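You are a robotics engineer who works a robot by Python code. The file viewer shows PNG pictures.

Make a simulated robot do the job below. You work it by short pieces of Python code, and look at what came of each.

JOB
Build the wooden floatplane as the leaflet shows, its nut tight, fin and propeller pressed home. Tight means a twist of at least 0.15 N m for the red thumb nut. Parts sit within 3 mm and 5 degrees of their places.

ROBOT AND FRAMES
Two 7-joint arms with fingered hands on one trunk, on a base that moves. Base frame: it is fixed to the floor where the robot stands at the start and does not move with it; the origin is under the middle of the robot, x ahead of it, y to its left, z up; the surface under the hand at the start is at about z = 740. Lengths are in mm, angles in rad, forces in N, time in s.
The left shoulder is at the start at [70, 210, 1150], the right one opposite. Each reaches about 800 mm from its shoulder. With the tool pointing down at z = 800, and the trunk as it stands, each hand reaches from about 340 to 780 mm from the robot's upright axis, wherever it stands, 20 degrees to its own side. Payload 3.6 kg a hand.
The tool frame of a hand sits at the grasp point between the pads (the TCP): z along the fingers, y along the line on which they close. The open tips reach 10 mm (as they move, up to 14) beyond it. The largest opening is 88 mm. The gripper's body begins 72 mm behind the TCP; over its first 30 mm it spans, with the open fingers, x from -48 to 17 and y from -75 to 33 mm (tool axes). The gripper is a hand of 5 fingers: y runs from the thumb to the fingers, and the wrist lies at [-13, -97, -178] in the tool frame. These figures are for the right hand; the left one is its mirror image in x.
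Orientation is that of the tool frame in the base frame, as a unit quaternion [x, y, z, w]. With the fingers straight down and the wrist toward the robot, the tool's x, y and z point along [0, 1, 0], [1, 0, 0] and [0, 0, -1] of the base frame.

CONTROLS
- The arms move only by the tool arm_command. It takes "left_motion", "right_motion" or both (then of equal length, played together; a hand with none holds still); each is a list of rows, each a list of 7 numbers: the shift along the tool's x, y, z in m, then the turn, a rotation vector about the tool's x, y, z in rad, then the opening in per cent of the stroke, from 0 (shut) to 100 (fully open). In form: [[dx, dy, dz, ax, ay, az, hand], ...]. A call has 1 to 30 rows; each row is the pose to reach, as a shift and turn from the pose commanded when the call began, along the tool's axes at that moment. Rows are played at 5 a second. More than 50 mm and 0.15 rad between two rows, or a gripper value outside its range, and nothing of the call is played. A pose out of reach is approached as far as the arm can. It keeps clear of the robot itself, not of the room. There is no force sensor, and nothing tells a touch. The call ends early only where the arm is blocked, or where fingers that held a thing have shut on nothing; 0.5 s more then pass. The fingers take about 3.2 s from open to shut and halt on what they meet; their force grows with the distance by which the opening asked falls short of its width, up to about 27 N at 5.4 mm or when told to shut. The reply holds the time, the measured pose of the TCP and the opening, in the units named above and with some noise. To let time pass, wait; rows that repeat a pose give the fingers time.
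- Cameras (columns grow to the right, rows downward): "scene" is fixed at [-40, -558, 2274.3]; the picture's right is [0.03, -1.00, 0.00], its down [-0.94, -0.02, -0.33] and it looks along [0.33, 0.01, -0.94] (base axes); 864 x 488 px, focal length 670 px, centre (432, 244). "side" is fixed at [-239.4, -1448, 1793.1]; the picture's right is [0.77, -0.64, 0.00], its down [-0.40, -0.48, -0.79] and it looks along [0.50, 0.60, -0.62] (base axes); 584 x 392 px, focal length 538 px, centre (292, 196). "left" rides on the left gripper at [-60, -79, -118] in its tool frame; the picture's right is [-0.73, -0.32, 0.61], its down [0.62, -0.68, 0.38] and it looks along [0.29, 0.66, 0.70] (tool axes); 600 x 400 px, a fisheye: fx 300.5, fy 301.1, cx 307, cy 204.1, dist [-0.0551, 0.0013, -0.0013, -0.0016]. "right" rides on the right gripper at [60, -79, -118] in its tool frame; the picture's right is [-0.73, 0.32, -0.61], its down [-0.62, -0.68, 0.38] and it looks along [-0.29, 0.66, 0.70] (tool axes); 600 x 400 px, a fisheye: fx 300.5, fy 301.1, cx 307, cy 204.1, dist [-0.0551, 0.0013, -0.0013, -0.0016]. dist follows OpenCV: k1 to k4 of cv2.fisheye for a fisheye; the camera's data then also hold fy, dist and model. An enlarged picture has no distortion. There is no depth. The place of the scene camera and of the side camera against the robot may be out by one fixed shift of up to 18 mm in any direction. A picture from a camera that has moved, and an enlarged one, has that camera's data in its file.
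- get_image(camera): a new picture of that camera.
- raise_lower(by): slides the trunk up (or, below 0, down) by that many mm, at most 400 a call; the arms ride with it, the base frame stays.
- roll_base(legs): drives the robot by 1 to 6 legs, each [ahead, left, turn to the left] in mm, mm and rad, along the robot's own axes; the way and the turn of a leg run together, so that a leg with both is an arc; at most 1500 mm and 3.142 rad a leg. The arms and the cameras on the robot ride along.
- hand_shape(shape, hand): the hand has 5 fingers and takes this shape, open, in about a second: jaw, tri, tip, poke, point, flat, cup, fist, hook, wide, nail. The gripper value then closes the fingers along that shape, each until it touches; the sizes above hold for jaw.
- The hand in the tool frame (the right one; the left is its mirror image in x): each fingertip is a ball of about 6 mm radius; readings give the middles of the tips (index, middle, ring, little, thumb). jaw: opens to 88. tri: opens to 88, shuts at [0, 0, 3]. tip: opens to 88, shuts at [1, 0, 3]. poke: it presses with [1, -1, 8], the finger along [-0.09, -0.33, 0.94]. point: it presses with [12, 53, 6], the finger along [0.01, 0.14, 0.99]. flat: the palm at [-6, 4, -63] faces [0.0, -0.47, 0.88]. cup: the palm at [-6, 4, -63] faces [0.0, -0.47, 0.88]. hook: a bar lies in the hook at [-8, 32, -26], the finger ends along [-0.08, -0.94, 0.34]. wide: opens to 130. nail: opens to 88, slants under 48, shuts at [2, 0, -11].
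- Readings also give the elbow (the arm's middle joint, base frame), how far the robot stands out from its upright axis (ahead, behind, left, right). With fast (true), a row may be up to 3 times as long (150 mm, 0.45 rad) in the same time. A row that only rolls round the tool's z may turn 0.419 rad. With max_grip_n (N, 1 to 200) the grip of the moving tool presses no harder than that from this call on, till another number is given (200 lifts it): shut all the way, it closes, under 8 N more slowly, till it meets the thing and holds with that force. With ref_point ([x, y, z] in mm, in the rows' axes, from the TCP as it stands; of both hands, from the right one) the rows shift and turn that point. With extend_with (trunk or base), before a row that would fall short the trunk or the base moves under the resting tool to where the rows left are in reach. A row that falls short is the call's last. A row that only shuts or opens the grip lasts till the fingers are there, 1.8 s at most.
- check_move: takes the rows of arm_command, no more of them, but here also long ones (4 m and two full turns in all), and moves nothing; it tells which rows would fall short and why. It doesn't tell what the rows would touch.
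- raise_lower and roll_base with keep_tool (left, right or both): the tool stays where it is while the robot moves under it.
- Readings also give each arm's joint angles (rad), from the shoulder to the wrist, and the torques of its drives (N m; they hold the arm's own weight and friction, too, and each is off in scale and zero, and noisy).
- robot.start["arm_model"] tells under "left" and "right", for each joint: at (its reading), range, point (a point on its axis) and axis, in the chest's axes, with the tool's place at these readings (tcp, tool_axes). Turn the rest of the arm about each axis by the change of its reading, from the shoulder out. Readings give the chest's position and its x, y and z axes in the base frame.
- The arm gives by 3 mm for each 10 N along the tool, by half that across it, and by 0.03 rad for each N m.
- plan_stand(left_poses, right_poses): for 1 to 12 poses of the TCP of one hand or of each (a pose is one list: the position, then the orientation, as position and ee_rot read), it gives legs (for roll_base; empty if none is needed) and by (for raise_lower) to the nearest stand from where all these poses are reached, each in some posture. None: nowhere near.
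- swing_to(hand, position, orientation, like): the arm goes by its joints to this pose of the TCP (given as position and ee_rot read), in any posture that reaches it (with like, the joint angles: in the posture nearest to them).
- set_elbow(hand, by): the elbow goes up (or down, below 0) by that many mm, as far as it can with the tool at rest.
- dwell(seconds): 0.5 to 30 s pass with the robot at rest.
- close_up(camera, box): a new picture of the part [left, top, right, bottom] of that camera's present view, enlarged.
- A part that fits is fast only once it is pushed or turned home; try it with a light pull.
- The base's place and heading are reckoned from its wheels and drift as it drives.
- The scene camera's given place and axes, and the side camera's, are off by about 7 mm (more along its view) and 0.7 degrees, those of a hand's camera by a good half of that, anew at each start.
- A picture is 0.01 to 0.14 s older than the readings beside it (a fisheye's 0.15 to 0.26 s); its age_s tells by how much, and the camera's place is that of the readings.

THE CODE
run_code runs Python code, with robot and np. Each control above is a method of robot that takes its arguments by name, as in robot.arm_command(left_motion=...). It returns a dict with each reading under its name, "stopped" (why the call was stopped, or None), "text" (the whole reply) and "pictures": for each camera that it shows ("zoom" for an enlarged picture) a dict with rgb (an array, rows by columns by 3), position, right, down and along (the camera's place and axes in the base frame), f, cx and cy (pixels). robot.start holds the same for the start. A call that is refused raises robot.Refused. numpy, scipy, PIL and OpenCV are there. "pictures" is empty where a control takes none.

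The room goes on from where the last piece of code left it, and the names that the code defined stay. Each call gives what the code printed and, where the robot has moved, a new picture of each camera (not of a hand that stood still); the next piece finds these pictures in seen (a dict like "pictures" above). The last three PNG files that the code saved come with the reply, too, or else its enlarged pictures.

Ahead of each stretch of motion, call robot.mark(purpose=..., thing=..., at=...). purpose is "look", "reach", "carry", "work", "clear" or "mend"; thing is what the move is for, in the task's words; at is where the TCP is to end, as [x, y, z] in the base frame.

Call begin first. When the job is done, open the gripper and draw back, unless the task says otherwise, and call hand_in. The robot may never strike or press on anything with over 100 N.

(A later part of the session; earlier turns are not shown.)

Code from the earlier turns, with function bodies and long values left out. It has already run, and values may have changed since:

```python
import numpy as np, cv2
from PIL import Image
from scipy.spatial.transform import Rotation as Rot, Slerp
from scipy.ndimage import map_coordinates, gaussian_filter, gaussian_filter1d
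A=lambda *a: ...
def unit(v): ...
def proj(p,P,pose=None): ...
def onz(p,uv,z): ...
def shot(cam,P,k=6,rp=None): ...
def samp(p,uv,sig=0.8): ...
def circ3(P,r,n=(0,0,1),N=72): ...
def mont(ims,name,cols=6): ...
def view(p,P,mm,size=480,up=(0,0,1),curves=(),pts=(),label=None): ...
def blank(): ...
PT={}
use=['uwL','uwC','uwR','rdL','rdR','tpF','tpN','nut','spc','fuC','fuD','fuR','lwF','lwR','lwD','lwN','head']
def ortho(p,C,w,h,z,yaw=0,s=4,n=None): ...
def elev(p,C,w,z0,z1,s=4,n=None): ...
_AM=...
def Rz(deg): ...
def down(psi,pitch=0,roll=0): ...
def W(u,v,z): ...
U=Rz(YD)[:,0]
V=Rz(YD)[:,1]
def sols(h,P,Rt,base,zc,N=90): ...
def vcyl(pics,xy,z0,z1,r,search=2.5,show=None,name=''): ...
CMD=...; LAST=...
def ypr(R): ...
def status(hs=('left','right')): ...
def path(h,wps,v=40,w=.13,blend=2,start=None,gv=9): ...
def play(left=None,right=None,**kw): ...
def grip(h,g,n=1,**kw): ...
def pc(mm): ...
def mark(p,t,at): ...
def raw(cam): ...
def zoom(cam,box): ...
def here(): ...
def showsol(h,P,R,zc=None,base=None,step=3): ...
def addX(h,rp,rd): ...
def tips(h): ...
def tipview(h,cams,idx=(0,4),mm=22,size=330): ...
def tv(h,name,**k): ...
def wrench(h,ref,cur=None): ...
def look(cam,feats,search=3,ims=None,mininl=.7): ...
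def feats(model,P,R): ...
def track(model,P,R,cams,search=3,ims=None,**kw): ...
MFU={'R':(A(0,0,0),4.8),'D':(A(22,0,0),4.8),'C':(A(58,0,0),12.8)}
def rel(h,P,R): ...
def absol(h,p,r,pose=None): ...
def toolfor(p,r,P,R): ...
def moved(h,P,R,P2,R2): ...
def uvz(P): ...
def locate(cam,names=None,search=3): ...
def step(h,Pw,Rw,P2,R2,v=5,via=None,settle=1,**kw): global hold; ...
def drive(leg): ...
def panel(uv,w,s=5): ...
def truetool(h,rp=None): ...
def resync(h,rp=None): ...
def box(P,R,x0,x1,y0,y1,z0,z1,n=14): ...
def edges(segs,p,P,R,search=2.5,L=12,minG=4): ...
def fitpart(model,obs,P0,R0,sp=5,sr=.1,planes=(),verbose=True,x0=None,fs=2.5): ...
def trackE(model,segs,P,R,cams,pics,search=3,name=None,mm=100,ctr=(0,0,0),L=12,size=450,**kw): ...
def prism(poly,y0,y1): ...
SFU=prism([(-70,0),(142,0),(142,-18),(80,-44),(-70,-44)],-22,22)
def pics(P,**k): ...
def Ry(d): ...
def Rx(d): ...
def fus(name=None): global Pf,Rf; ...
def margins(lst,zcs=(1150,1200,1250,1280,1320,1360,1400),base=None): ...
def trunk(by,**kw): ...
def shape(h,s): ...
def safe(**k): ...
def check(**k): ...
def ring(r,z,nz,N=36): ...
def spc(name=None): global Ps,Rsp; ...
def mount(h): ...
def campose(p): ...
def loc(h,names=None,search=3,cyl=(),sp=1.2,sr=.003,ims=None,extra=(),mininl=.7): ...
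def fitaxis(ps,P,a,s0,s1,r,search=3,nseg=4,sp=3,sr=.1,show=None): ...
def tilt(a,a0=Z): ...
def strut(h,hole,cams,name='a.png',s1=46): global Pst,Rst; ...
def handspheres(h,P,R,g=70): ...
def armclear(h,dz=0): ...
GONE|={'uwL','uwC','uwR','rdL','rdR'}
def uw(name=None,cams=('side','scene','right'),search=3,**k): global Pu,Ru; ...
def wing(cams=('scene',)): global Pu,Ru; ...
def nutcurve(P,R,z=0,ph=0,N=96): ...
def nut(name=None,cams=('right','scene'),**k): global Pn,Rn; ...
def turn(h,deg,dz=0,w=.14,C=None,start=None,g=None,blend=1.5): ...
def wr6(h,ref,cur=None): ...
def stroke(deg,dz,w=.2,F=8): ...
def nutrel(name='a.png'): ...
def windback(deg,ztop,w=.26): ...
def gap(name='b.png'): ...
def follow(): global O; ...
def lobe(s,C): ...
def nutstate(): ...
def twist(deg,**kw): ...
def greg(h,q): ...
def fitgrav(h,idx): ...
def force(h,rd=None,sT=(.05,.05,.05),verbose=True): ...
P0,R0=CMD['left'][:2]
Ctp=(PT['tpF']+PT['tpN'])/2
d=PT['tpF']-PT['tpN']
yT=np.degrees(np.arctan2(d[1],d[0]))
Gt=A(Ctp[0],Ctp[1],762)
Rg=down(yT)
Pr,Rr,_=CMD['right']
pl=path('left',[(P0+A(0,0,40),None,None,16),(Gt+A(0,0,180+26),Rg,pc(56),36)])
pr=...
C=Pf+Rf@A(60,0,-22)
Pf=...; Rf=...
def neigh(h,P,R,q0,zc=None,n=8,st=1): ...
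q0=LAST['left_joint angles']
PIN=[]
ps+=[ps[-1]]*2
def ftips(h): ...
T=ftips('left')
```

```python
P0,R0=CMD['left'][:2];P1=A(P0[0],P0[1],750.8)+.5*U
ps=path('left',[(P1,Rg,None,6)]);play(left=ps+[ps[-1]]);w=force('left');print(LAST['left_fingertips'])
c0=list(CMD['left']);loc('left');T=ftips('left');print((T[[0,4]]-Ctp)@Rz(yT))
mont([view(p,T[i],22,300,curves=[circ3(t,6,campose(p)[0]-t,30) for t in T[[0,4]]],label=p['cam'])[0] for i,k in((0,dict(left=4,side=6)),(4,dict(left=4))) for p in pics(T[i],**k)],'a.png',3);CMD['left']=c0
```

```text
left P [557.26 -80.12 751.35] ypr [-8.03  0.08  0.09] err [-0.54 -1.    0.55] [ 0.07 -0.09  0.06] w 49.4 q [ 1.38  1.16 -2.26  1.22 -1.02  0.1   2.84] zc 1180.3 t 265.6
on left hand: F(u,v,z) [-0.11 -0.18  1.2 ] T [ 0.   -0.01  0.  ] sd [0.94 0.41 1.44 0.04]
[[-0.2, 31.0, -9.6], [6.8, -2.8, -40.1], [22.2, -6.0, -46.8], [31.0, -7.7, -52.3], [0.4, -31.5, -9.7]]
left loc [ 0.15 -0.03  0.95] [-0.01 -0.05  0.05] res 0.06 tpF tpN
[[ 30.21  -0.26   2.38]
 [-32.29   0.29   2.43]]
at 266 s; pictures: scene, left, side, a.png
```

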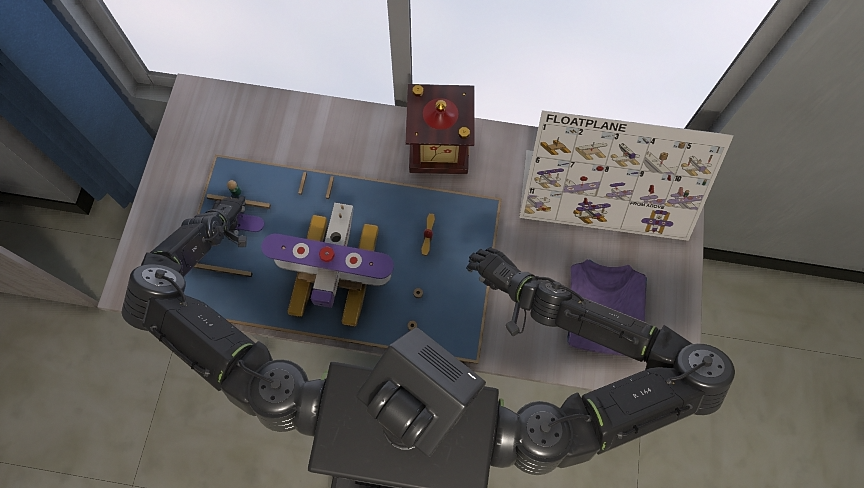

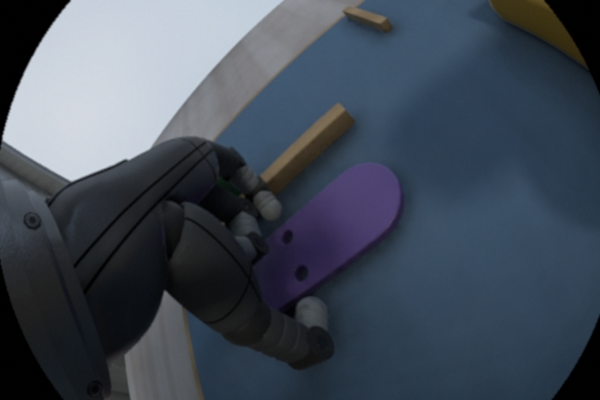

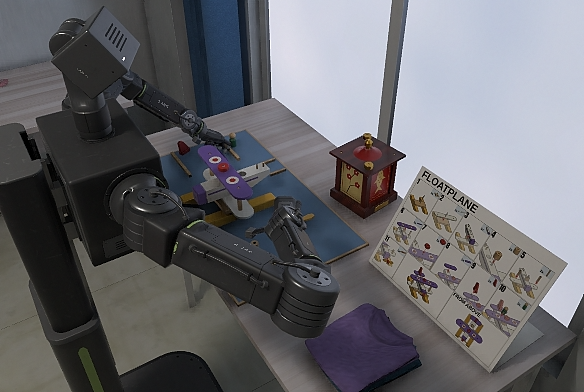

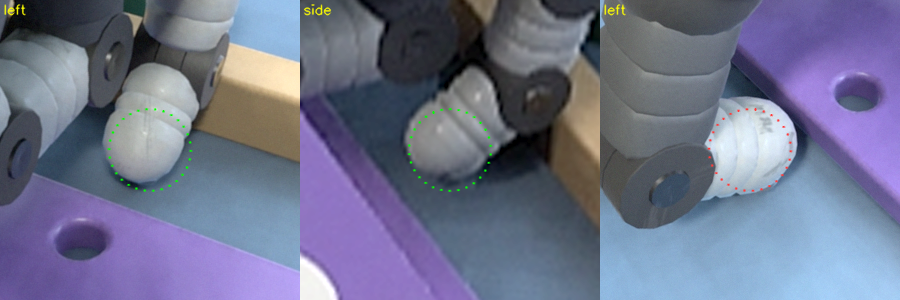

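```python
P1=CMD['left'][0]-A(0,0,1.2)+.5*U
play(left=[(P1,Rg,pc(50)),(P1,Rg,pc(50)),(P1,Rg,0)],max_grip_n=5);force('left');print(LAST['left_fingertips'])
GONE|={'tpF','tpN'};MTP={'F':(A(11,0,0),3.8),'N':(A(-11,0,0),3.8)}
STP=[((20,-40,-1),(20,40,-1),[(-1,0,.3)]),((-20,-40,-5),(-20,40,-5),[(-1,0,0)])]
for s_ in(1,-1):
    STP+=[(a+A(0,40*s_,0),b+A(0,40*s_,0),[-n[0]]) for a,b,n in ring(20,-1,1,24) if (a[1]+b[1])*s_>0]+[(a+A(0,40*s_,0),b+A(0,40*s_,0),[n[0]]) for a,b,n in ring(20,-5,1,24) if (a[1]+b[1])*s_>0]
Pt,Rtp=track(MTP,Ctp,Rz(yT),['left','scene','side'],sr=A(.003,.05,.1));hold=rel('left',Pt,Rtp);print(hold[0])
mark('carry','tailplane',Pf+Rf@A(120,0,0))
ps=path('left',[(P1+A(0,0,24),None,None,8)]);play(left=ps+[ps[-1]]);print(LAST['left_fingertips'])
def tail(name='a.png',cams=('side','scene','left'),search=3,**k):
    global Pt,Rtp
    Pt,Rtp=trackE(MTP,STP,Pt,Rtp,cams,pics(Pt,**(k or dict(side=6,scene=6,left=2))),search=search,name=name,mm=62,size=420,L=10);print('in hand',rel('left',Pt,Rtp)[0])
Pt,Rtp=absol('left',*hold);tail()
```

```text
left P [558.56 -78.83 748.85] ypr [-8.03 -0.01  0.16] err [ 0.26  0.36 -0.75] [ 0.16 -0.01  0.06] w 36.1 q [ 1.37  1.16 -2.25  1.22 -1.02  0.1   2.83] zc 1180.2 t 267.6
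on left hand: F(u,v,z) [-0.16 -0.69  1.34] T [ 0.    0.01 -0.01] sd [0.93 0.41 1.43 0.04]
[[-1.8, 22.9, -10.1], [7.2, -2.5, -44.2], [21.3, -6.2, -50.2], [29.8, -6.5, -54.7], [-1.0, -25.6, -12.5]]
left F[-0.93 -0.07  0.  ] N[-0.75  0.04  0.  ]
scene F[-0.33  0.18  0.  ] N[-0.24  0.24  0.  ]
side 
part P [558.94 -78.6  757.74] yaw,pitch,roll [-8.45 -0.16  0.02] holes 0.04 edges 0/0 sd [0.13 0.09 0.22] [0.17 0.46 0.28]
[ 0.67  0.55 -8.14]
left P [559.76 -80.43 773.95] ypr [-8.03  0.15  0.17] err [ 1.46 -1.24  0.35] [ 0.15 -0.17  0.06] w 34.5 q [ 1.58  1.17 -2.46  1.29 -1.07  0.09  2.94] zc 1179.9 t 269.0
[[-1.8, 22.9, -10.1], [7.1, -2.3, -47.9], [21.2, -4.3, -54.3], [29.6, -4.3, -57.5], [-0.9, -24.5, -11.2]]
side 
scene F[ 0.04 -1.28  0.  ] N[ 0.36 -1.22  0.  ]
left F[-1.13 -1.53 -0.  ] N[-0.4 -1.2 -0. ]
part P [560.62 -78.43 778.36] yaw,pitch,roll [-10.74   0.13  -0.26] holes 0.75 edges 32/72 sd [0.07 0.08 0.12] [0.1  0.29 0.09]
in hand [ 1.07  2.19 -4.76]
at 269 s; pictures: scene, left, side, a.png
```

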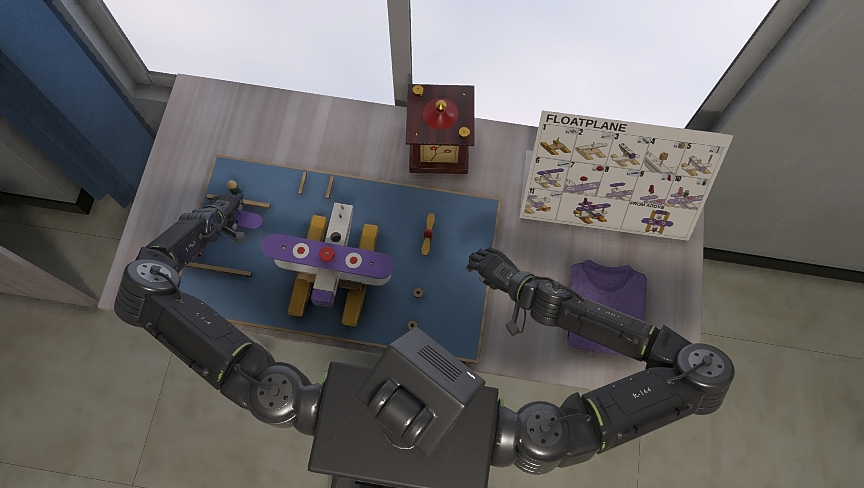

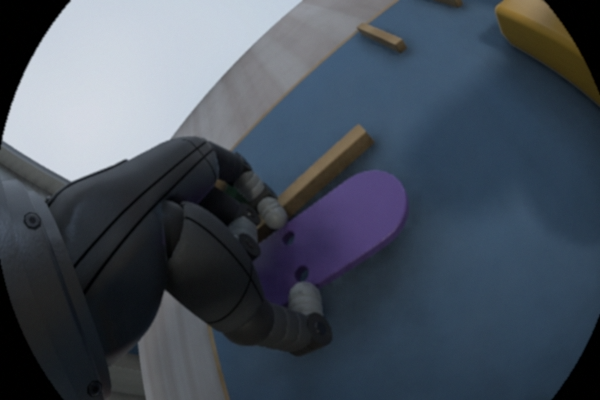

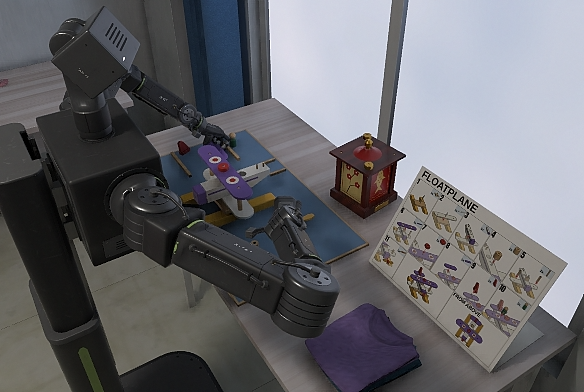

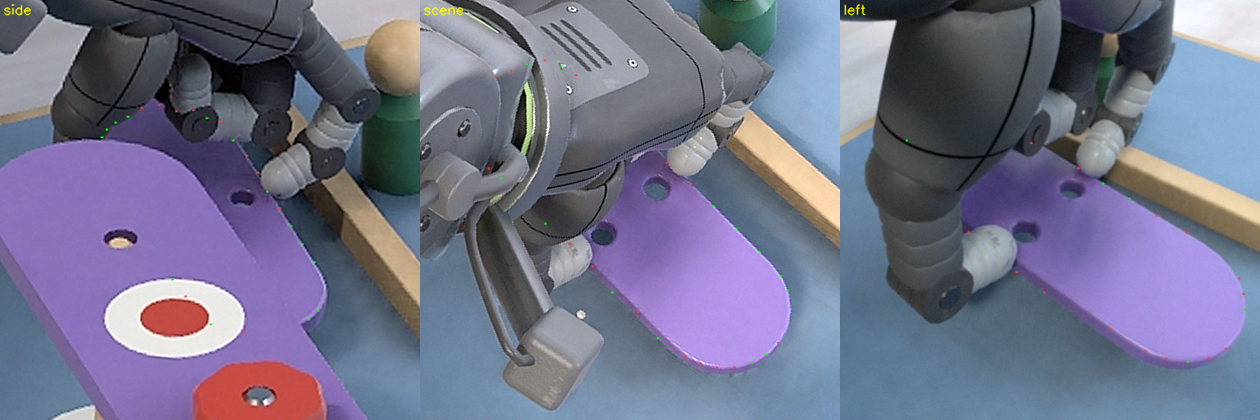

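```python
print('MTP',MTP);print('Pt',Pt,Rot.from_matrix(Rtp).as_euler('ZYX',degrees=True));print('GONE',GONE);print([k for k in use if k not in GONE])
ps=[raw(c) for c in('scene','side','left','right')]
Image.fromarray(ps[0]['rgb']).save('a.png');mont([p['rgb'] for p in ps[1:]],'b.png',2)
```

```text
MTP {'F': (array([11.,  0.,  0.]), 3.8), 'N': (array([-11.,   0.,   0.]), 3.8)}
Pt [560.62 -78.43 778.36] [-10.74   0.13  -0.26]
GONE {'lwN2', 'lwF', 'uwR', 'fuD', 'rdR', 'nut', 'tpF', 'fuC', 'uwC', 'lwD2', 'rdL', 'lwR2', 'lwN', 'uwL', 'tpN', 'spc', 'fuR', 'lwR', 'lwF2', 'aD', 'lwD', 'wR', 'wL'}
['head', 'aC', 'hoF', 'hoN', 'uL', 'uR', 'udL', 'udR']
at 269 s; pictures: a.png, b.png
```

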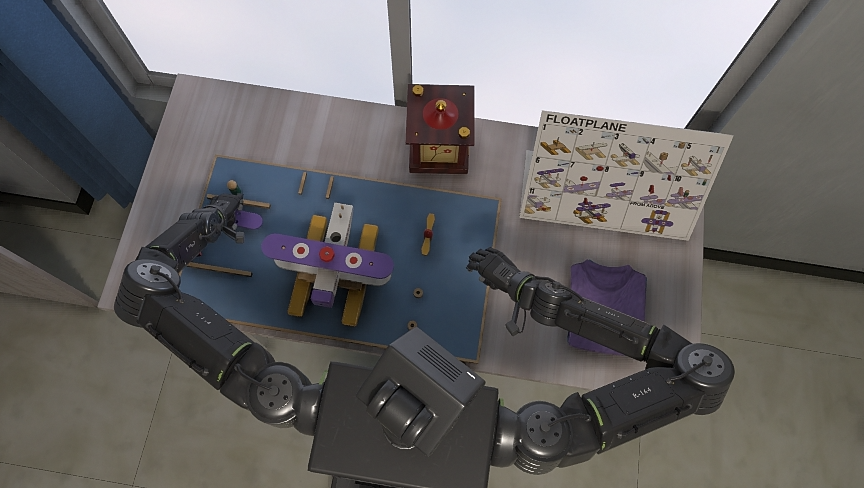

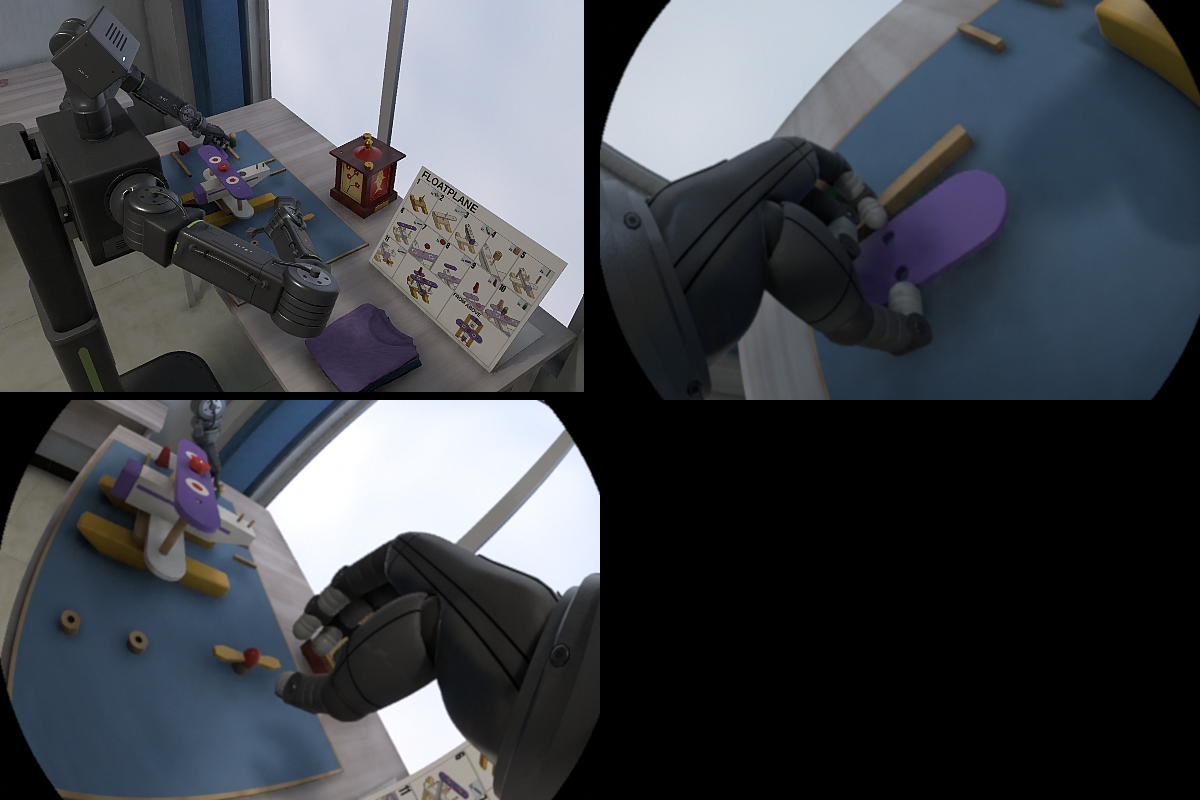

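```python
a=zoom('scene',[520,150,712,245]);Image.fromarray(cv2.resize(a['rgb'],None,fx=1.5,fy=1.5,interpolation=cv2.INTER_CUBIC)).save('a.png')
l=shot('left',Pt,2.5);o=look('left',feats(MTP,Pt,Rtp),3)
mont([view(l,Pt,45,600,curves=[circ3(Pt+Rtp@MTP[k][0],3.8) for k in MTP])[0]],'b.png')
blank()
hold=rel('left',Pt,Rtp);print(hold[0])
PTL=Pf+Rf@A(120,0,0);PTL[2]=856.6
Rtl=Rz(-8.48)
T,R=toolfor(*hold,PTL+A(0,0,22),Rtl);print(T,ypr(R))
ps=path('left',[(CMD['left'][0]+A(0,-5,55),None,None,20),(T+V*150+A(0,0,10),R,None,30),(T+A(0,0,10),R,None,30),(T,R,None,8)])
check(left=ps)
print(LAST['left_fingertips'])
for c,r in handspheres('left',T-A(0,0,22),R,35): print(uvz(c),r)
```

```text
left F[ 0.38  0.25 -0.  ]
[ 1.07  2.19 -4.76]
[ 550.16 -341.23  873.83] [-5.84  0.14  0.25]
check 16 left hand would fall short: row 3, 4, 5, 6, 7, 8, 9, 10, 11, 12, 13, 14, 15, 16 (row 3: joint 3, 7 at its end (1 is at the shoulder); short by 10.0 mm and 0.017 rad; another posture of the arm reaches the last pose; with extend_with the robot looks for a place from which the rows are in reach)
[[-1.8, 22.9, -10.1], [7.1, -2.3, -47.9], [21.2, -4.3, -54.3], [29.6, -4.3, -57.5], [-0.9, -24.5, -11.2]]
[  20.85    5.81 1029.64] 48
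[ 47.92   6.8  993.71] 38
[ 65.97   7.46 969.75] 36
[ 98.     9.58 939.84] 33
[126.02  10.52 923.91] 26
[ 36.74 -68.39 968.67] 16
[ 76.51  -4.96 911.72] 15
[ 95.09  -4.21 871.77] 10
at 269 s; pictures: scene, side, a.png, b.png, z.png
```

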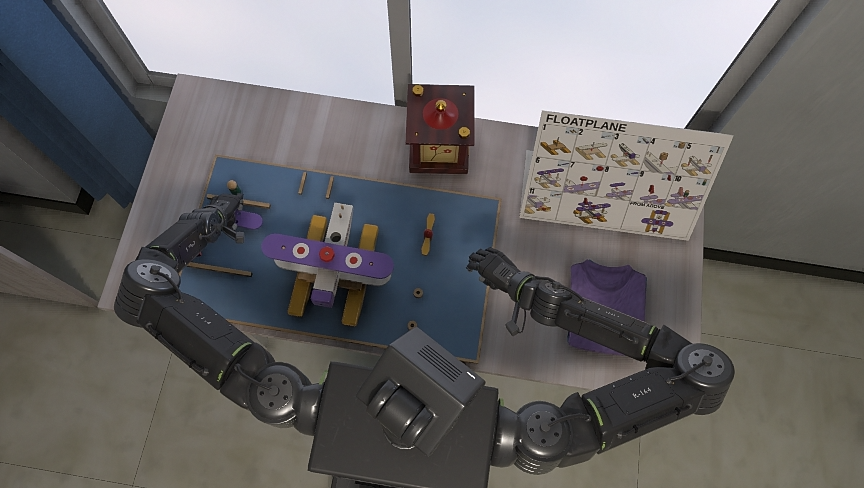

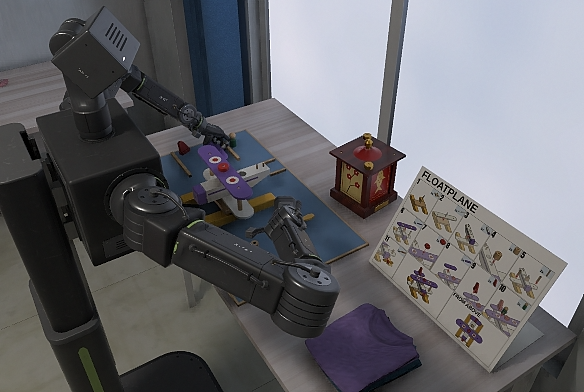

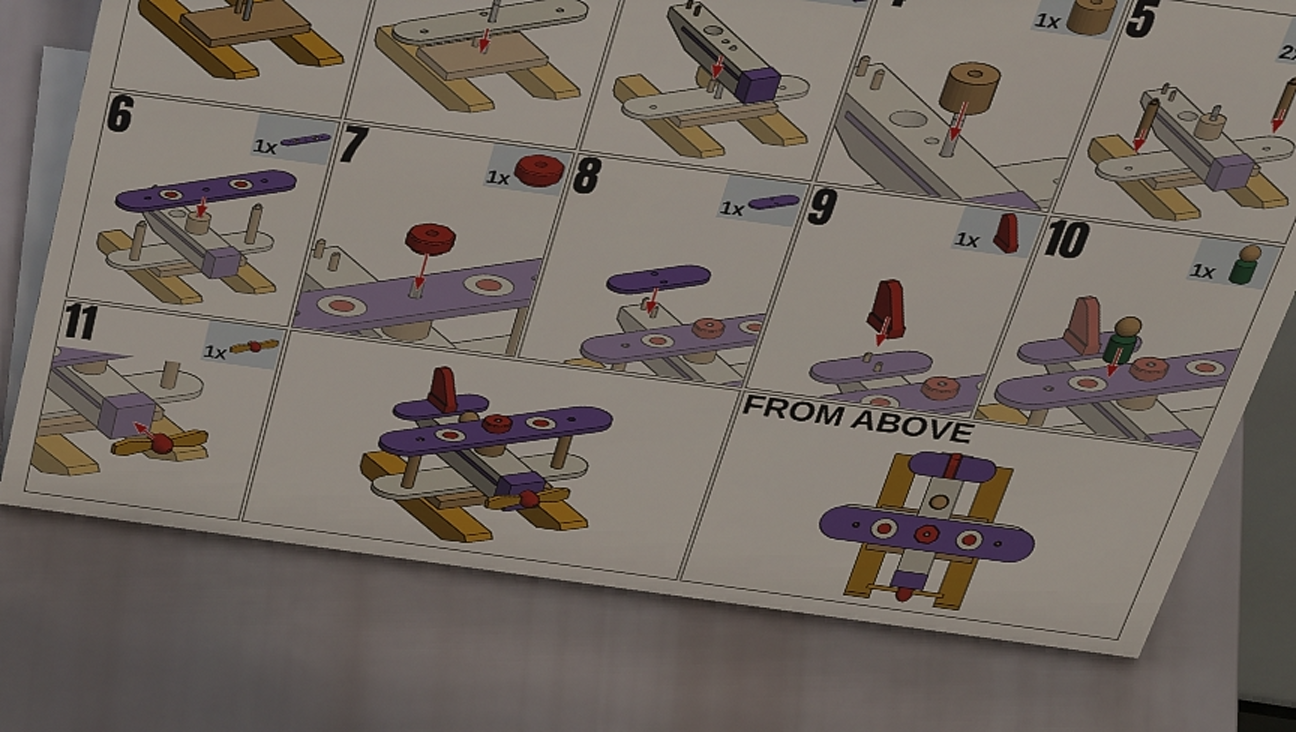

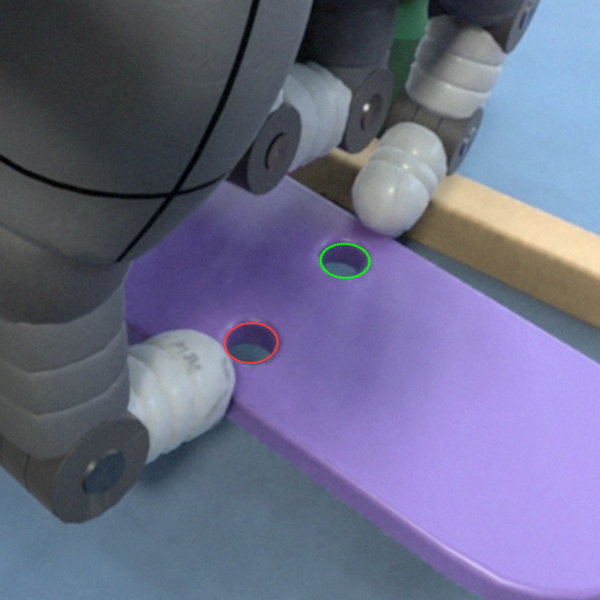

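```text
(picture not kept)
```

```python
print(_AM['left'][5].T);q0=A(LAST['left_joint angles']);print(q0,LAST['left_elbow'] if 'left_elbow' in LAST else [k for k in LAST])
P0,R0=CMD['left'][:2]
neigh('left',P0,R0,q0,n=9,st=2)
print('up 60');neigh('left',P0+A(0,0,60),R0,q0,n=6,st=2)
print('target');showsol('left',T,R)
```

```text
[[-1.15 -0.4  -2.57  0.03 -2.86 -1.41 -3.  ]
 [ 2.97  2.57  2.57  2.51  2.86  1.41  3.  ]]
[ 1.58  1.17 -2.46  1.29 -1.07  0.09  2.94] [256.1, -55.7, 1160.0]
-18 [ 134.  417. -220.] [ 0.17  0.72  0.15  1.29  0.88 -1.01 -0.36] [-2.26  1.01  2.78]
-16 [ 129.  437. -202.] [ 0.16  0.82  0.01  1.29  0.97 -0.92 -0.28] [-2.17  0.92  2.86]
-14 [ 127.  454. -181.] [ 0.17  0.92 -0.13  1.29  1.06 -0.83 -0.21] [-2.08  0.83  2.93]
-12 [ 129.  469. -158.] [ 0.21  1.02 -0.31  1.29  1.15 -0.74 -0.14] [-1.99  0.74  3.  ]
-10 [ 134.  481. -134.] [ 0.29  1.12 -0.53  1.29  1.24 -0.64 -0.08] [-1.9   0.64  3.06]
-8 [ 143.  490. -110.] [ 0.45  1.2  -0.81  1.29  1.33 -0.53 -0.03] [-1.81  0.53  3.11]
-6 [154. 495. -85.] [ 0.71  1.25 -1.19  1.29  1.43 -0.43  0.02] [-1.71  0.43 -3.12]
-4 [169. 496. -62.] [ 1.04  1.27 -1.65  1.29  1.55 -0.32  0.04] [-1.59  0.32 -3.1 ]
-2 [186. 494. -41.] [ 1.36  1.24 -2.09  1.29  1.71 -0.21  0.02] [-1.43  0.21 -3.12]
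0 [204. 487. -22.] [ 1.58  1.17 -2.44  1.29  2.05 -0.11 -0.19] [-1.09  0.11  2.96]
2 [224. 478.  -5.] [ 1.7   1.08 -2.7   1.29 -2.82 -0.06 -1.47] [0.32 0.06 1.67]
4 [244. 464.   7.] [ 1.77  0.99 -2.9   1.29 -1.89 -0.14 -2.26] [1.25 0.14 0.88]
6 [264. 448.  16.] [ 1.8   0.89 -3.06  1.29 -1.65 -0.25 -2.37] [1.49 0.25 0.77]
8 [284. 430.  21.] [ 1.8   0.78  3.08  1.29 -1.51 -0.35 -2.37] [1.63 0.35 0.77]
10 [302. 410.  22.] [ 1.78  0.68  2.95  1.29 -1.4  -0.46 -2.34] [1.74 0.46 0.8 ]
12 [319. 389.  18.] [ 1.75  0.58  2.83  1.29 -1.3  -0.57 -2.29] [1.84 0.57 0.85]
14 [334. 367.  10.] [ 1.71  0.49  2.71  1.29 -1.21 -0.67 -2.24] [1.93 0.67 0.91]
16 [345. 345.  -1.] [ 1.66  0.4   2.59  1.29 -1.12 -0.77 -2.17] [2.02 0.77 0.97]
18 [354. 324. -17.] [ 1.59  0.31  2.47  1.29 -1.03 -0.86 -2.1 ] [2.11 0.86 1.04]
up 60
-12 [ 121.  465. -168.] [ 0.14  0.97 -0.02  1.44  1.04 -0.99 -0.14] [-2.1   0.99  3.  ]
-10 [ 120.  481. -142.] [ 0.16  1.08 -0.17  1.44  1.13 -0.88 -0.07] [-2.01  0.88  3.07]
-8 [ 122.  493. -114.] [ 0.23  1.19 -0.36  1.44  1.22 -0.77 -0.01] [-1.92  0.77  3.13]
-6 [128. 502. -86.] [ 0.4   1.29 -0.66  1.44  1.31 -0.66  0.04] [-1.83  0.66 -3.1 ]
-4 [138. 506. -57.] [ 0.76  1.36 -1.14  1.44  1.4  -0.55  0.09] [-1.74  0.55 -3.05]
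-2 [151. 507. -30.] [ 1.31  1.37 -1.81  1.44  1.5  -0.43  0.12] [-1.64  0.43 -3.03]
0 [167. 504.  -4.] [ 1.74  1.31 -2.37  1.44  1.63 -0.31  0.12] [-1.51  0.31 -3.02]
2 [185. 496.  19.] [ 1.96  1.22 -2.7   1.44  1.83 -0.2   0.04] [-1.31  0.2  -3.1 ]
4 [205. 485.  39.] [ 2.05  1.11 -2.92  1.44  2.37 -0.09 -0.37] [-0.77  0.09  2.77]
6 [227. 470.  56.] [ 2.08  1.   -3.08  1.44 -2.41 -0.09 -1.74] [0.73 0.09 1.4 ]
8 [248. 452.  67.] [ 2.08  0.89  3.07  1.44 -1.84 -0.19 -2.19] [1.3  0.19 0.96]
10 [270. 432.  74.] [ 2.05  0.78  2.95  1.44 -1.64 -0.31 -2.27] [1.5  0.31 0.88]
12 [291. 410.  77.] [ 2.02  0.67  2.84  1.44 -1.51 -0.43 -2.27] [1.63 0.43 0.87]
target
  br 0 [ 0.42  0.68 -0.45  1.93  0.46 -1.41  0.59] m 0.01 elbow [ 192.  394. -215.]
  br 0 [ 0.54  0.82 -0.65  1.93  0.54 -1.32  0.75] m 0.09 elbow [ 201.  424. -179.]
  br 0 [ 0.72  0.94 -0.92  1.93  0.61 -1.23  0.9 ] m 0.19 elbow [ 213.  446. -138.]
  br 0 [ 0.99  1.02 -1.27  1.93  0.67 -1.12  1.05] m 0.29 elbow [227. 458. -94.]
  br 0 [ 1.31  1.03 -1.67  1.93  0.71 -1.01  1.21] m 0.40 elbow [242. 461. -49.]
  br 0 [ 1.61  0.98 -2.05  1.93  0.73 -0.89  1.37] m 0.51 elbow [259. 453.  -5.]
  br 0 [ 1.84  0.88 -2.36  1.93  0.72 -0.78  1.55] m 0.21 elbow [275. 436.  37.]
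  br 1 [ 0.42  0.68 -0.45  1.93 -2.68  1.41 -2.55] m 0.01 elbow [ 192.  394. -215.]
  br 1 [ 0.54  0.82 -0.65  1.93 -2.6   1.32 -2.39] m 0.09 elbow [ 201.  424. -179.]
  br 1 [ 0.72  0.94 -0.92  1.93 -2.53  1.23 -2.24] m 0.19 elbow [ 213.  446. -138.]
  br 1 [ 0.99  1.02 -1.27  1.93 -2.47  1.12 -2.09] m 0.29 elbow [227. 458. -94.]
  br 1 [ 1.31  1.03 -1.67  1.93 -2.44  1.01 -1.93] m 0.40 elbow [242. 461. -49.]
  br 1 [ 1.61  0.98 -2.05  1.93 -2.42  0.89 -1.77] m 0.45 elbow [259. 453.  -5.]
  br 1 [ 1.84  0.88 -2.36  1.93 -2.42  0.78 -1.59] m 0.21 elbow [275. 436.  37.]
at 269 s; pictures: none, as the robot has not moved
```

```python
def bend(h,P,R,q0,zc=None):
    o=sols(h,P,R,here(),zc or LAST['chest position'][2],N=360);q=o[0][0];ok=np.abs(q[:,2])<2.5;d=np.linalg.norm(q[:,:3]-q0[:3],axis=1)+~ok*9;x=q[d.argmin()];return x,x[5]*A(np.cos(x[4]),np.sin(x[4]))
print(uvz(P0),uvz(T))
for pit in(-20,-10,0,10,20):
    print(pit,*[str(bend('left',P,down(-8,pit),q0)[1]) if sols('left',P,down(-8,pit),here(),1180) else None for P in(P0,P0+A(0,0,55),P0+A(0,0,85)-V*60+U*10,P0+A(0,0,105)-V*130+U*20)])
for pit in(5,10,14,18,22):
    ps=path('left',[(P0+A(0,0,55)-V*6,down(-8,pit),None,18),(P0+A(0,0,100)-V*80+U*12,down(-7,pit*1.3),None,25),(T+A(0,0,10)+V*20,R,None,30),(T,R,None,10)])
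    print(pit,end=' ');check(left=ps)
```

```text
[ 92.04 257.42 773.6 ] [118.63  -3.4  873.83]
-20 [ 0.33 -0.46] [ 0.28 -0.63] [ 0.12 -0.76] [ 0.01 -0.84]
-10 [ 0.17 -0.29] [ 0.12 -0.49] [-0.04 -0.6 ] [-0.18 -0.68]
0 [ 0.05 -0.1 ] [ 0.02 -0.29] [-0.16 -0.42] [-0.33 -0.49]
10 [-0.04  0.14] [-0.05 -0.07] [-0.24 -0.19] [-0.44 -0.26]
20 [-0.11  0.39] [-0.08  0.18] [-0.28  0.07] [-0.51  0.  ]
5 check 17 left hand would fall short: row 3, 4, 5, 6, 7, 8, 9, 10, 11, 12, 13, 14, 15, 16, 17 (row 3: joint 3, 7 at its end (1 is at the shoulder); short by 9.0 mm and 0.017 rad; another posture of the arm reaches the last pose; with extend_with the robot looks for a place from which the rows are in reach)
10 check 17 left hand would fall short: row 3, 4, 5, 6, 7, 8, 9, 10, 11, 12, 13, 14, 15, 16, 17 (row 3: joint 3, 7 at its end (1 is at the shoulder); short by 9.0 mm and 0.035 rad; another posture of the arm reaches the last pose; with extend_with the robot looks for a place from which the rows are in reach)
14 check 17 left hand would fall short: row 3 (row 3: joint 3, 7 at its end (1 is at the shoulder); short by 9.0 mm and 0.035 rad; another posture of the arm reaches the last pose; with extend_with the robot looks for a place from which the rows are in reach)
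18 check 17 every row is in reach
22 check 17 every row is in reach
at 269 s; pictures: scene, side
```

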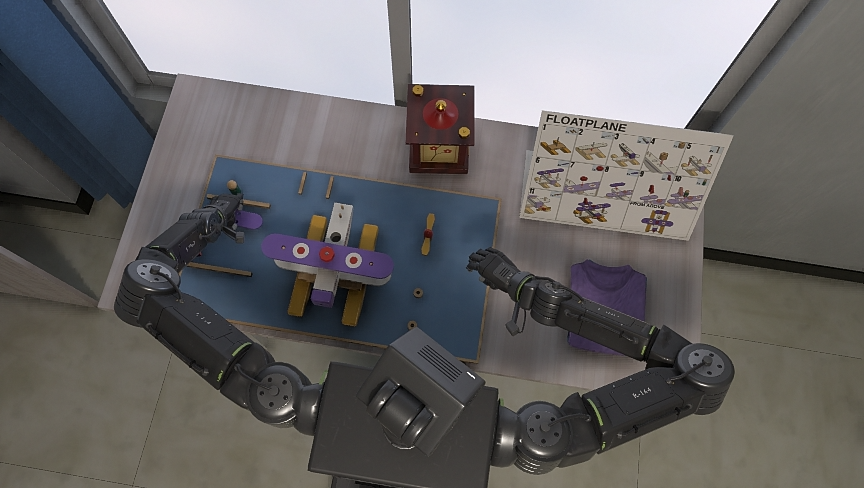

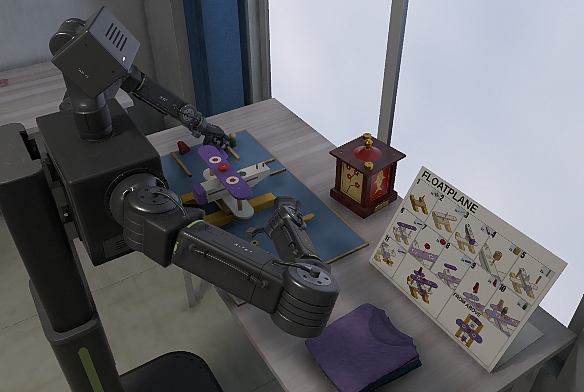

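```python
BOXES={'uw':(-29,29,-150,150,879,887),'nut':(-16,16,-16,16,887,903),'fus':(-98,142,-22,22,806,851),'lw':(-29,29,-150,150,798,806),'flL':(-122,126,48,80,753,787),'flR':(-122,126,-80,-48,753,787),'pins':(105,135,-3,3,850,867),'mat':(-170,400,-700,700,700,753.3)}
def clear(h,ps,extra=(),g=None,skip=()):
    out={}
    for i,(P,R,gg) in enumerate(ps):
        sp=handspheres(h,P,R,g if g is not None else gg*.88)+[(P+R@A(c),r) for c,r in extra]
        for j,(c,r) in enumerate(sp):
            x=Rf.T@(c-Pf*A(1,1,0));x[2]=c[2]
            for k,b in BOXES.items():
                if k in skip: continue
                b=A(b).reshape(3,2);d=np.linalg.norm(x-np.clip(x,b[:,0],b[:,1]))-r
                if k not in out or d<out[k][0]: out[k]=(round(float(d),1),i,j)
    print('clear',{k:v for k,v in out.items() if v[0]<40})
Rf=Rz(-8.48)
T,R=toolfor(*hold,PTL+A(0,0,24),Rtl)
ps=path('left',[(P0+A(0,0,65)-V*6+U*6,down(-8,22),None,18),(P0+A(0,0,108)-V*80+U*16,down(-7,25),None,25),(T+A(0,0,10)+V*20,R,None,28),(T,R,None,10)])
clear('left',ps,extra=[((-50,0,0),10),((50,0,0),10),((0,0,-4),6)],g=35)
mark('carry','tailplane',T)
safe(left=ps+[ps[-1]])
Pt,Rtp=absol('left',*hold)
wing();loc('left');Pt,Rtp=absol('left',*hold)
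tail('a.png',cams=('side','scene','left'),side=6,scene=6,left=2,right=5)
```

```text
clear {'uw': (24.1, 8, 6), 'fus': (22.8, 17, 10), 'pins': (6.8, 17, 10), 'mat': (14.9, 0, 9)}
check 19 every row is in reach
STOPPED: stopped in row 18 (left hand): the held thing left the tool; the commanded pose is now the measured one
left P [ 551.91 -342.51  873.95] ypr [-5.84  0.3   0.5 ] err [0. 0. 0.] [0. 0. 0.] w 19.6 q [ 1.65  0.98 -2.1   1.93  0.71 -0.88  1.4 ] zc 1180.5 t 272.8
Traceback (most recent call last):
  File "code122", line 18, in <module>
    safe(left=ps+[ps[-1]])
    ~~~~^^^^^^^^^^^^^^^^^^
  File "code55", line 12, in safe
    return play(**k)
RuntimeError: stopped: stopped in row 18 (left hand): the held thing left the tool; the commanded pose is now the measured one
at 273 s; pictures: scene, left, side
```

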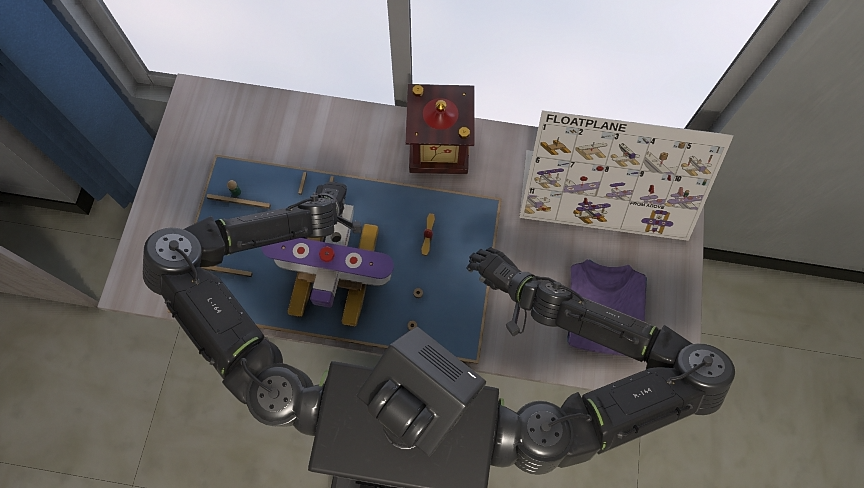

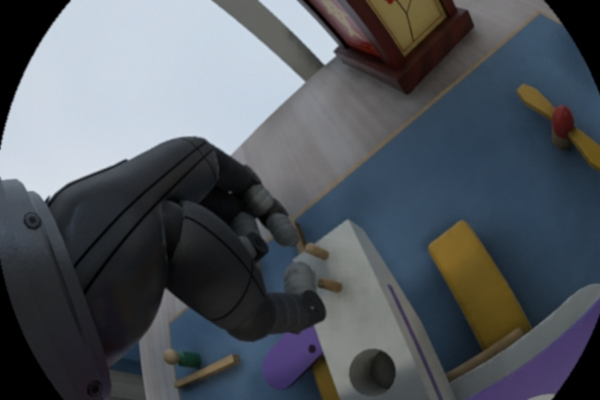

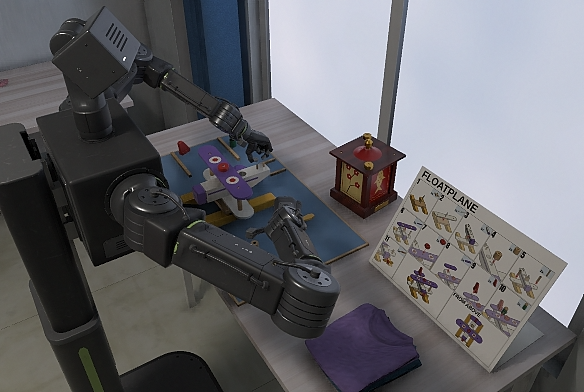

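```python
wing();loc('left',search=4)
Q=W(110,90,780)
ims=[]
for c,k in(('left',2),('side',6),('scene',6),('right',4)):
    p=shot(c,Q,k);ims.append(view(p,Q,90,560,label=c)[0])
mont(ims,'a.png',2);blank();status()
```

```text
scene L[-0.02  0.03  0.  ] Rt[-0.04  0.01  0.  ] dL[0.02 0.02 0.  ] dR[0.01 0.04 0.  ]
part P [ 433.55 -321.43  887.  ] yaw,pitch,roll [-9.14  0.    0.  ] holes 0.02 edges 0/0 sd [0.04 0.04 0.02] [0.01 0.01 0.03]
[  0.43   0.81 887.  ]
left loc [0.19 1.13 1.32] [ 0.11 -0.03 -0.02] res 0.01 head aC
left P [ 551.91 -342.51  873.95] ypr [-5.84  0.3   0.5 ] err [-0.19 -1.13 -1.32] [-0.11  0.03  0.02] w 19.6 q [ 1.65  0.98 -2.1   1.93  0.71 -0.88  1.4 ] zc 1180.5 t 272.8
right P [ 387.71 -653.04  930.75] ypr [49.64 24.88  0.25] err [-1.33 -2.4  -1.19] [ 0.01  0.11 -0.08] w 20.4 q [ 1.35  1.16 -1.85  2.31  0.42 -0.29  0.84] zc 1180.5 t 272.8
at 273 s; pictures: a.png, z.png
```

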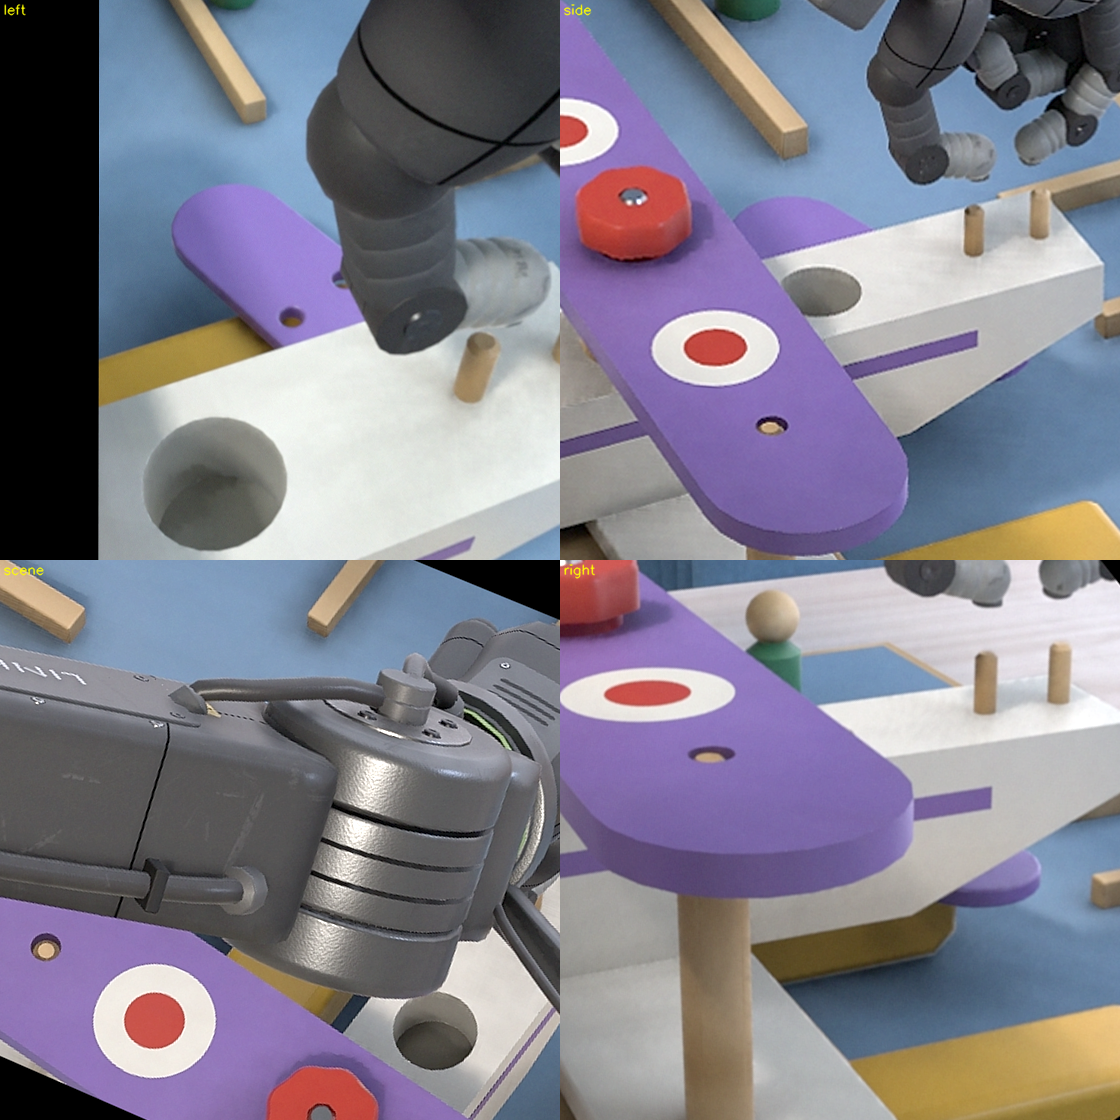

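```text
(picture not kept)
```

```python
pl=shot('left',Q,2);vl=view(pl,Q,90,560)[1]
hN=onz(vl,(292,317),792);hF=onz(vl,(344,278),792);print(uvz(hN),uvz(hF),np.linalg.norm(hF-hN))
Pt=(hN+hF)/2;d=hF-hN;Rtp=Rz(np.degrees(np.arctan2(d[1],d[0])));print(len(STP),STP[:3])
def stadium(z,N=24):
    t=np.linspace(0,np.pi,N);a=np.stack([20*np.cos(t),40+20*np.sin(t),z+0*t],1);s=np.stack([-20+0*t,np.linspace(40,-40,N),z+0*t],1)
    o=np.vstack([a,s]);return np.vstack([o,o*A(-1,-1,1)])
PS=pics(Pt,left=2,side=6,right=5)
def showtp(name='a.png',mm=65,size=500):
    mont([view(p,Pt,mm,size,curves=[Pt+stadium(0)@Rtp.T,Pt+stadium(-6)@Rtp.T]+[circ3(Pt+Rtp@MTP[k][0],3.8,Rtp[:,2],12) for k in MTP],label=p['cam'])[0] for p in PS],name,3)
showtp();blank()
```

```text
[103.88  66.62 792.  ] [124.31  74.02 792.  ] 21.72428369554355
48 [((20, -40, -1), (20, 40, -1), [(-1, 0, 0.3)]), ((-20, -40, -5), (-20, 40, -5), [(-1, 0, 0)]), (array([19.86, 43.15, -1.  ]), array([18.78, 47.2 , -1.  ]), [array([-0.97, -0.26, -0.  ])])]
at 273 s; pictures: a.png, z.png
```

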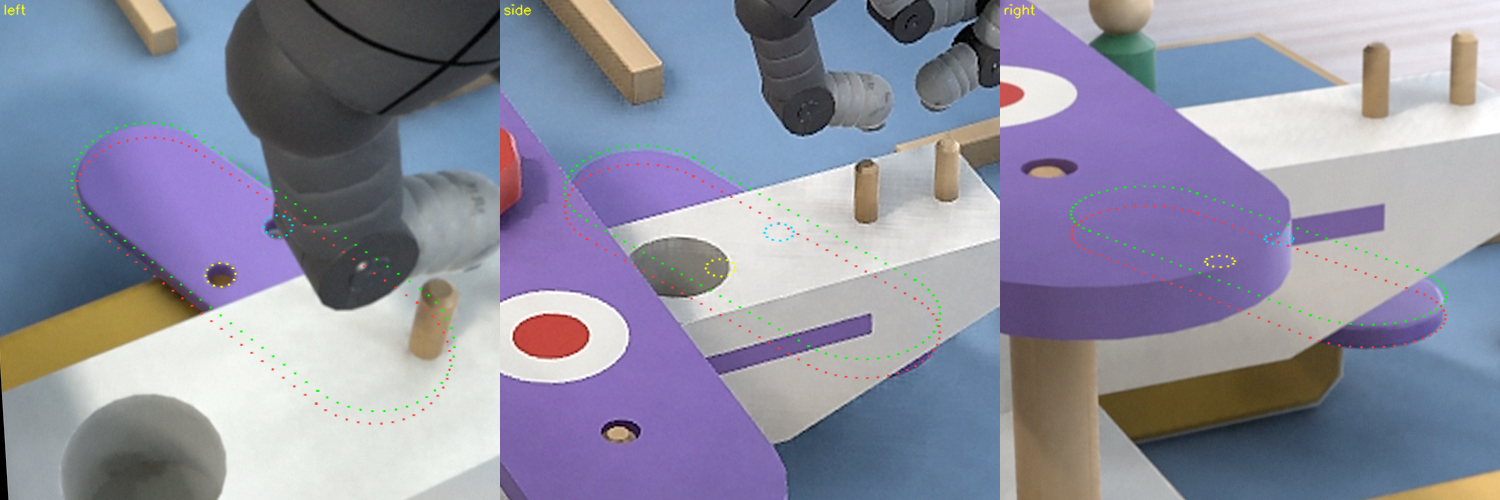

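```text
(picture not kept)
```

```python
from scipy.spatial import ConvexHull
def stad(z,r=20,N=40):
    t=np.linspace(0,np.pi,N);a=np.stack([r*np.cos(t),40+r*np.sin(t),z+0*t],1);return np.vstack([a,a*A(-1,-1,1)])
VTP=np.vstack([stad(0,19),stad(-1),stad(-5),stad(-6,19)])
def purple(I): return (np.minimum(I[...,0],I[...,2])-I[...,1])/(I.sum(-1)/3+15)
def sil(p,Vx,P,R,score,thr,search=3,stepmm=3):
    """silhouette points of a convex part where the colour changes from the part's to something else"""
    c=campose(p)[0];X=P+Vx@R.T;hv=ConvexHull(proj(p,X)).vertices;out=[];s=np.arange(-search-1,search+1.01,.05);H,Wd=p['rgb'].shape[:2];acc=0
    for i,j in zip(hv,np.roll(hv,-1)):
        L=np.linalg.norm(X[j]-X[i])
        while acc<L:
            m=Vx[i]+(Vx[j]-Vx[i])*acc/L;acc+=stepmm;M=P+R@m;n=unit(np.cross(M-c,X[j]-X[i]));n*=np.sign(n@(M-X.mean(0)))
            uv=proj(p,M+np.linspace(-.8,.8,5)[:,None,None]*unit(X[j]-X[i])+s[None,:,None]*n)
            if uv.min()<2 or uv[...,0].max()>Wd-2 or uv[...,1].max()>H-2: continue
            I=samp(p,uv).mean(0);k=score(I)
            if k[:12].min()<thr or k[-12:].max()>thr*.5: continue
            j0=np.where(k>(k[:12].mean()+k[-12:].mean())/2)[0].max();G=np.linalg.norm(gaussian_filter1d(I,3,axis=0,order=1,mode='nearest'),axis=-1);lo=max(j0-12,0);jj=lo+G[lo:j0+13].argmax()
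            out.append((m,M+s[jj]*n,n))
        acc-=L
    return out
def fitsil(Vs,score,thr,P,R,ps,model={},obs=(),searches=(4,2,1.2),name='a.png',mm=65,size=480,ctr=(0,0,0),**kw):
    P0,R0=P,R
    for it,se in enumerate(searches):
        pls=[sum([sil(p,Vx,P,R,score,thr,se) for Vx in Vs],[]) for p in ps];P,R=fitpart(model,obs,P0,R0,planes=sum(pls,[]),verbose=it==len(searches)-1,**kw)
    if name: mont([view(p,P+R@A(ctr),mm,size,curves=[A([q for m,q,n in pl if abs((P+R@m-q)@n)<.3] or [P]),A([q for m,q,n in pl if abs((P+R@m-q)@n)>=.3] or [P])]+[circ3(P+R@v[0],v[1],R[:,2],12) for v in model.values()],label=p['cam'])[0] for p,pl in zip(ps,pls)],name,3)
    return P,R
c=campose(pl)[0];Pt=c+(Pt-c)*(790.5-c[2])/(Pt[2]-c[2])
Pt,Rtp=fitsil([VTP],purple,.06,Pt,Rtp,PS,MTP,[look('left',feats(MTP,Pt,Rtp),2)]);print(uvz(Pt),Rf.T@(Pt-Pf));blank()
```

```text
left N[-0.14 -0.09  0.  ]
part P [ 556.22 -266.44  790.38] yaw,pitch,roll [11.44  0.34 -0.4 ] holes 0.27 edges 80/87 sd [0.1  0.19 0.14] [0.05 0.21 0.13]
[114.75  71.53 790.38] [112.85  73.71 -60.14]
at 273 s; pictures: a.png, z.png
```

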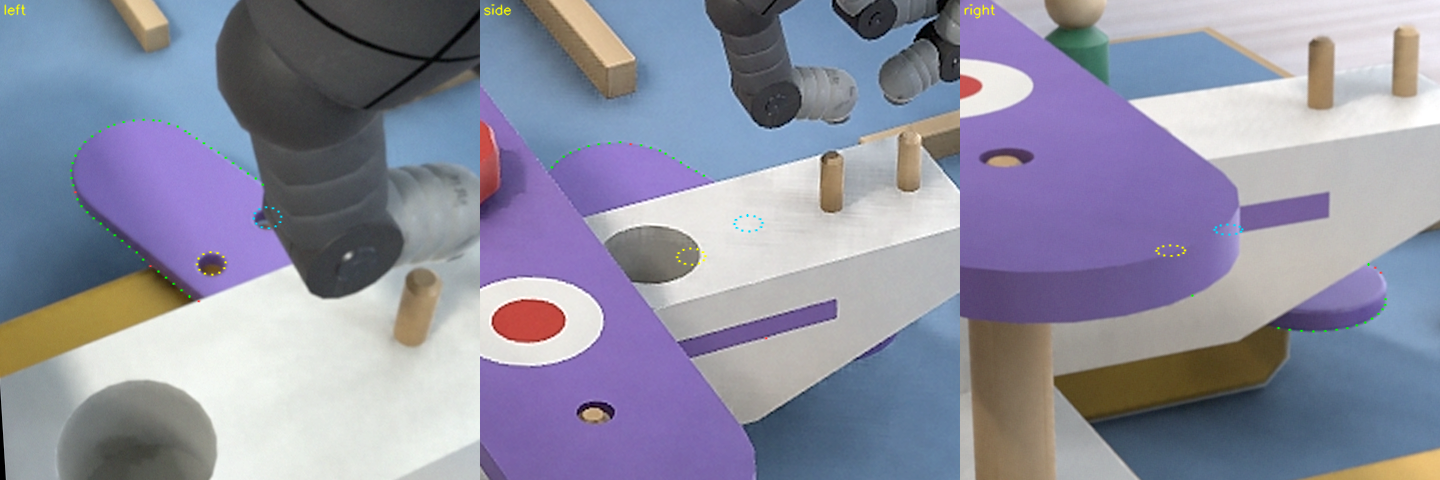

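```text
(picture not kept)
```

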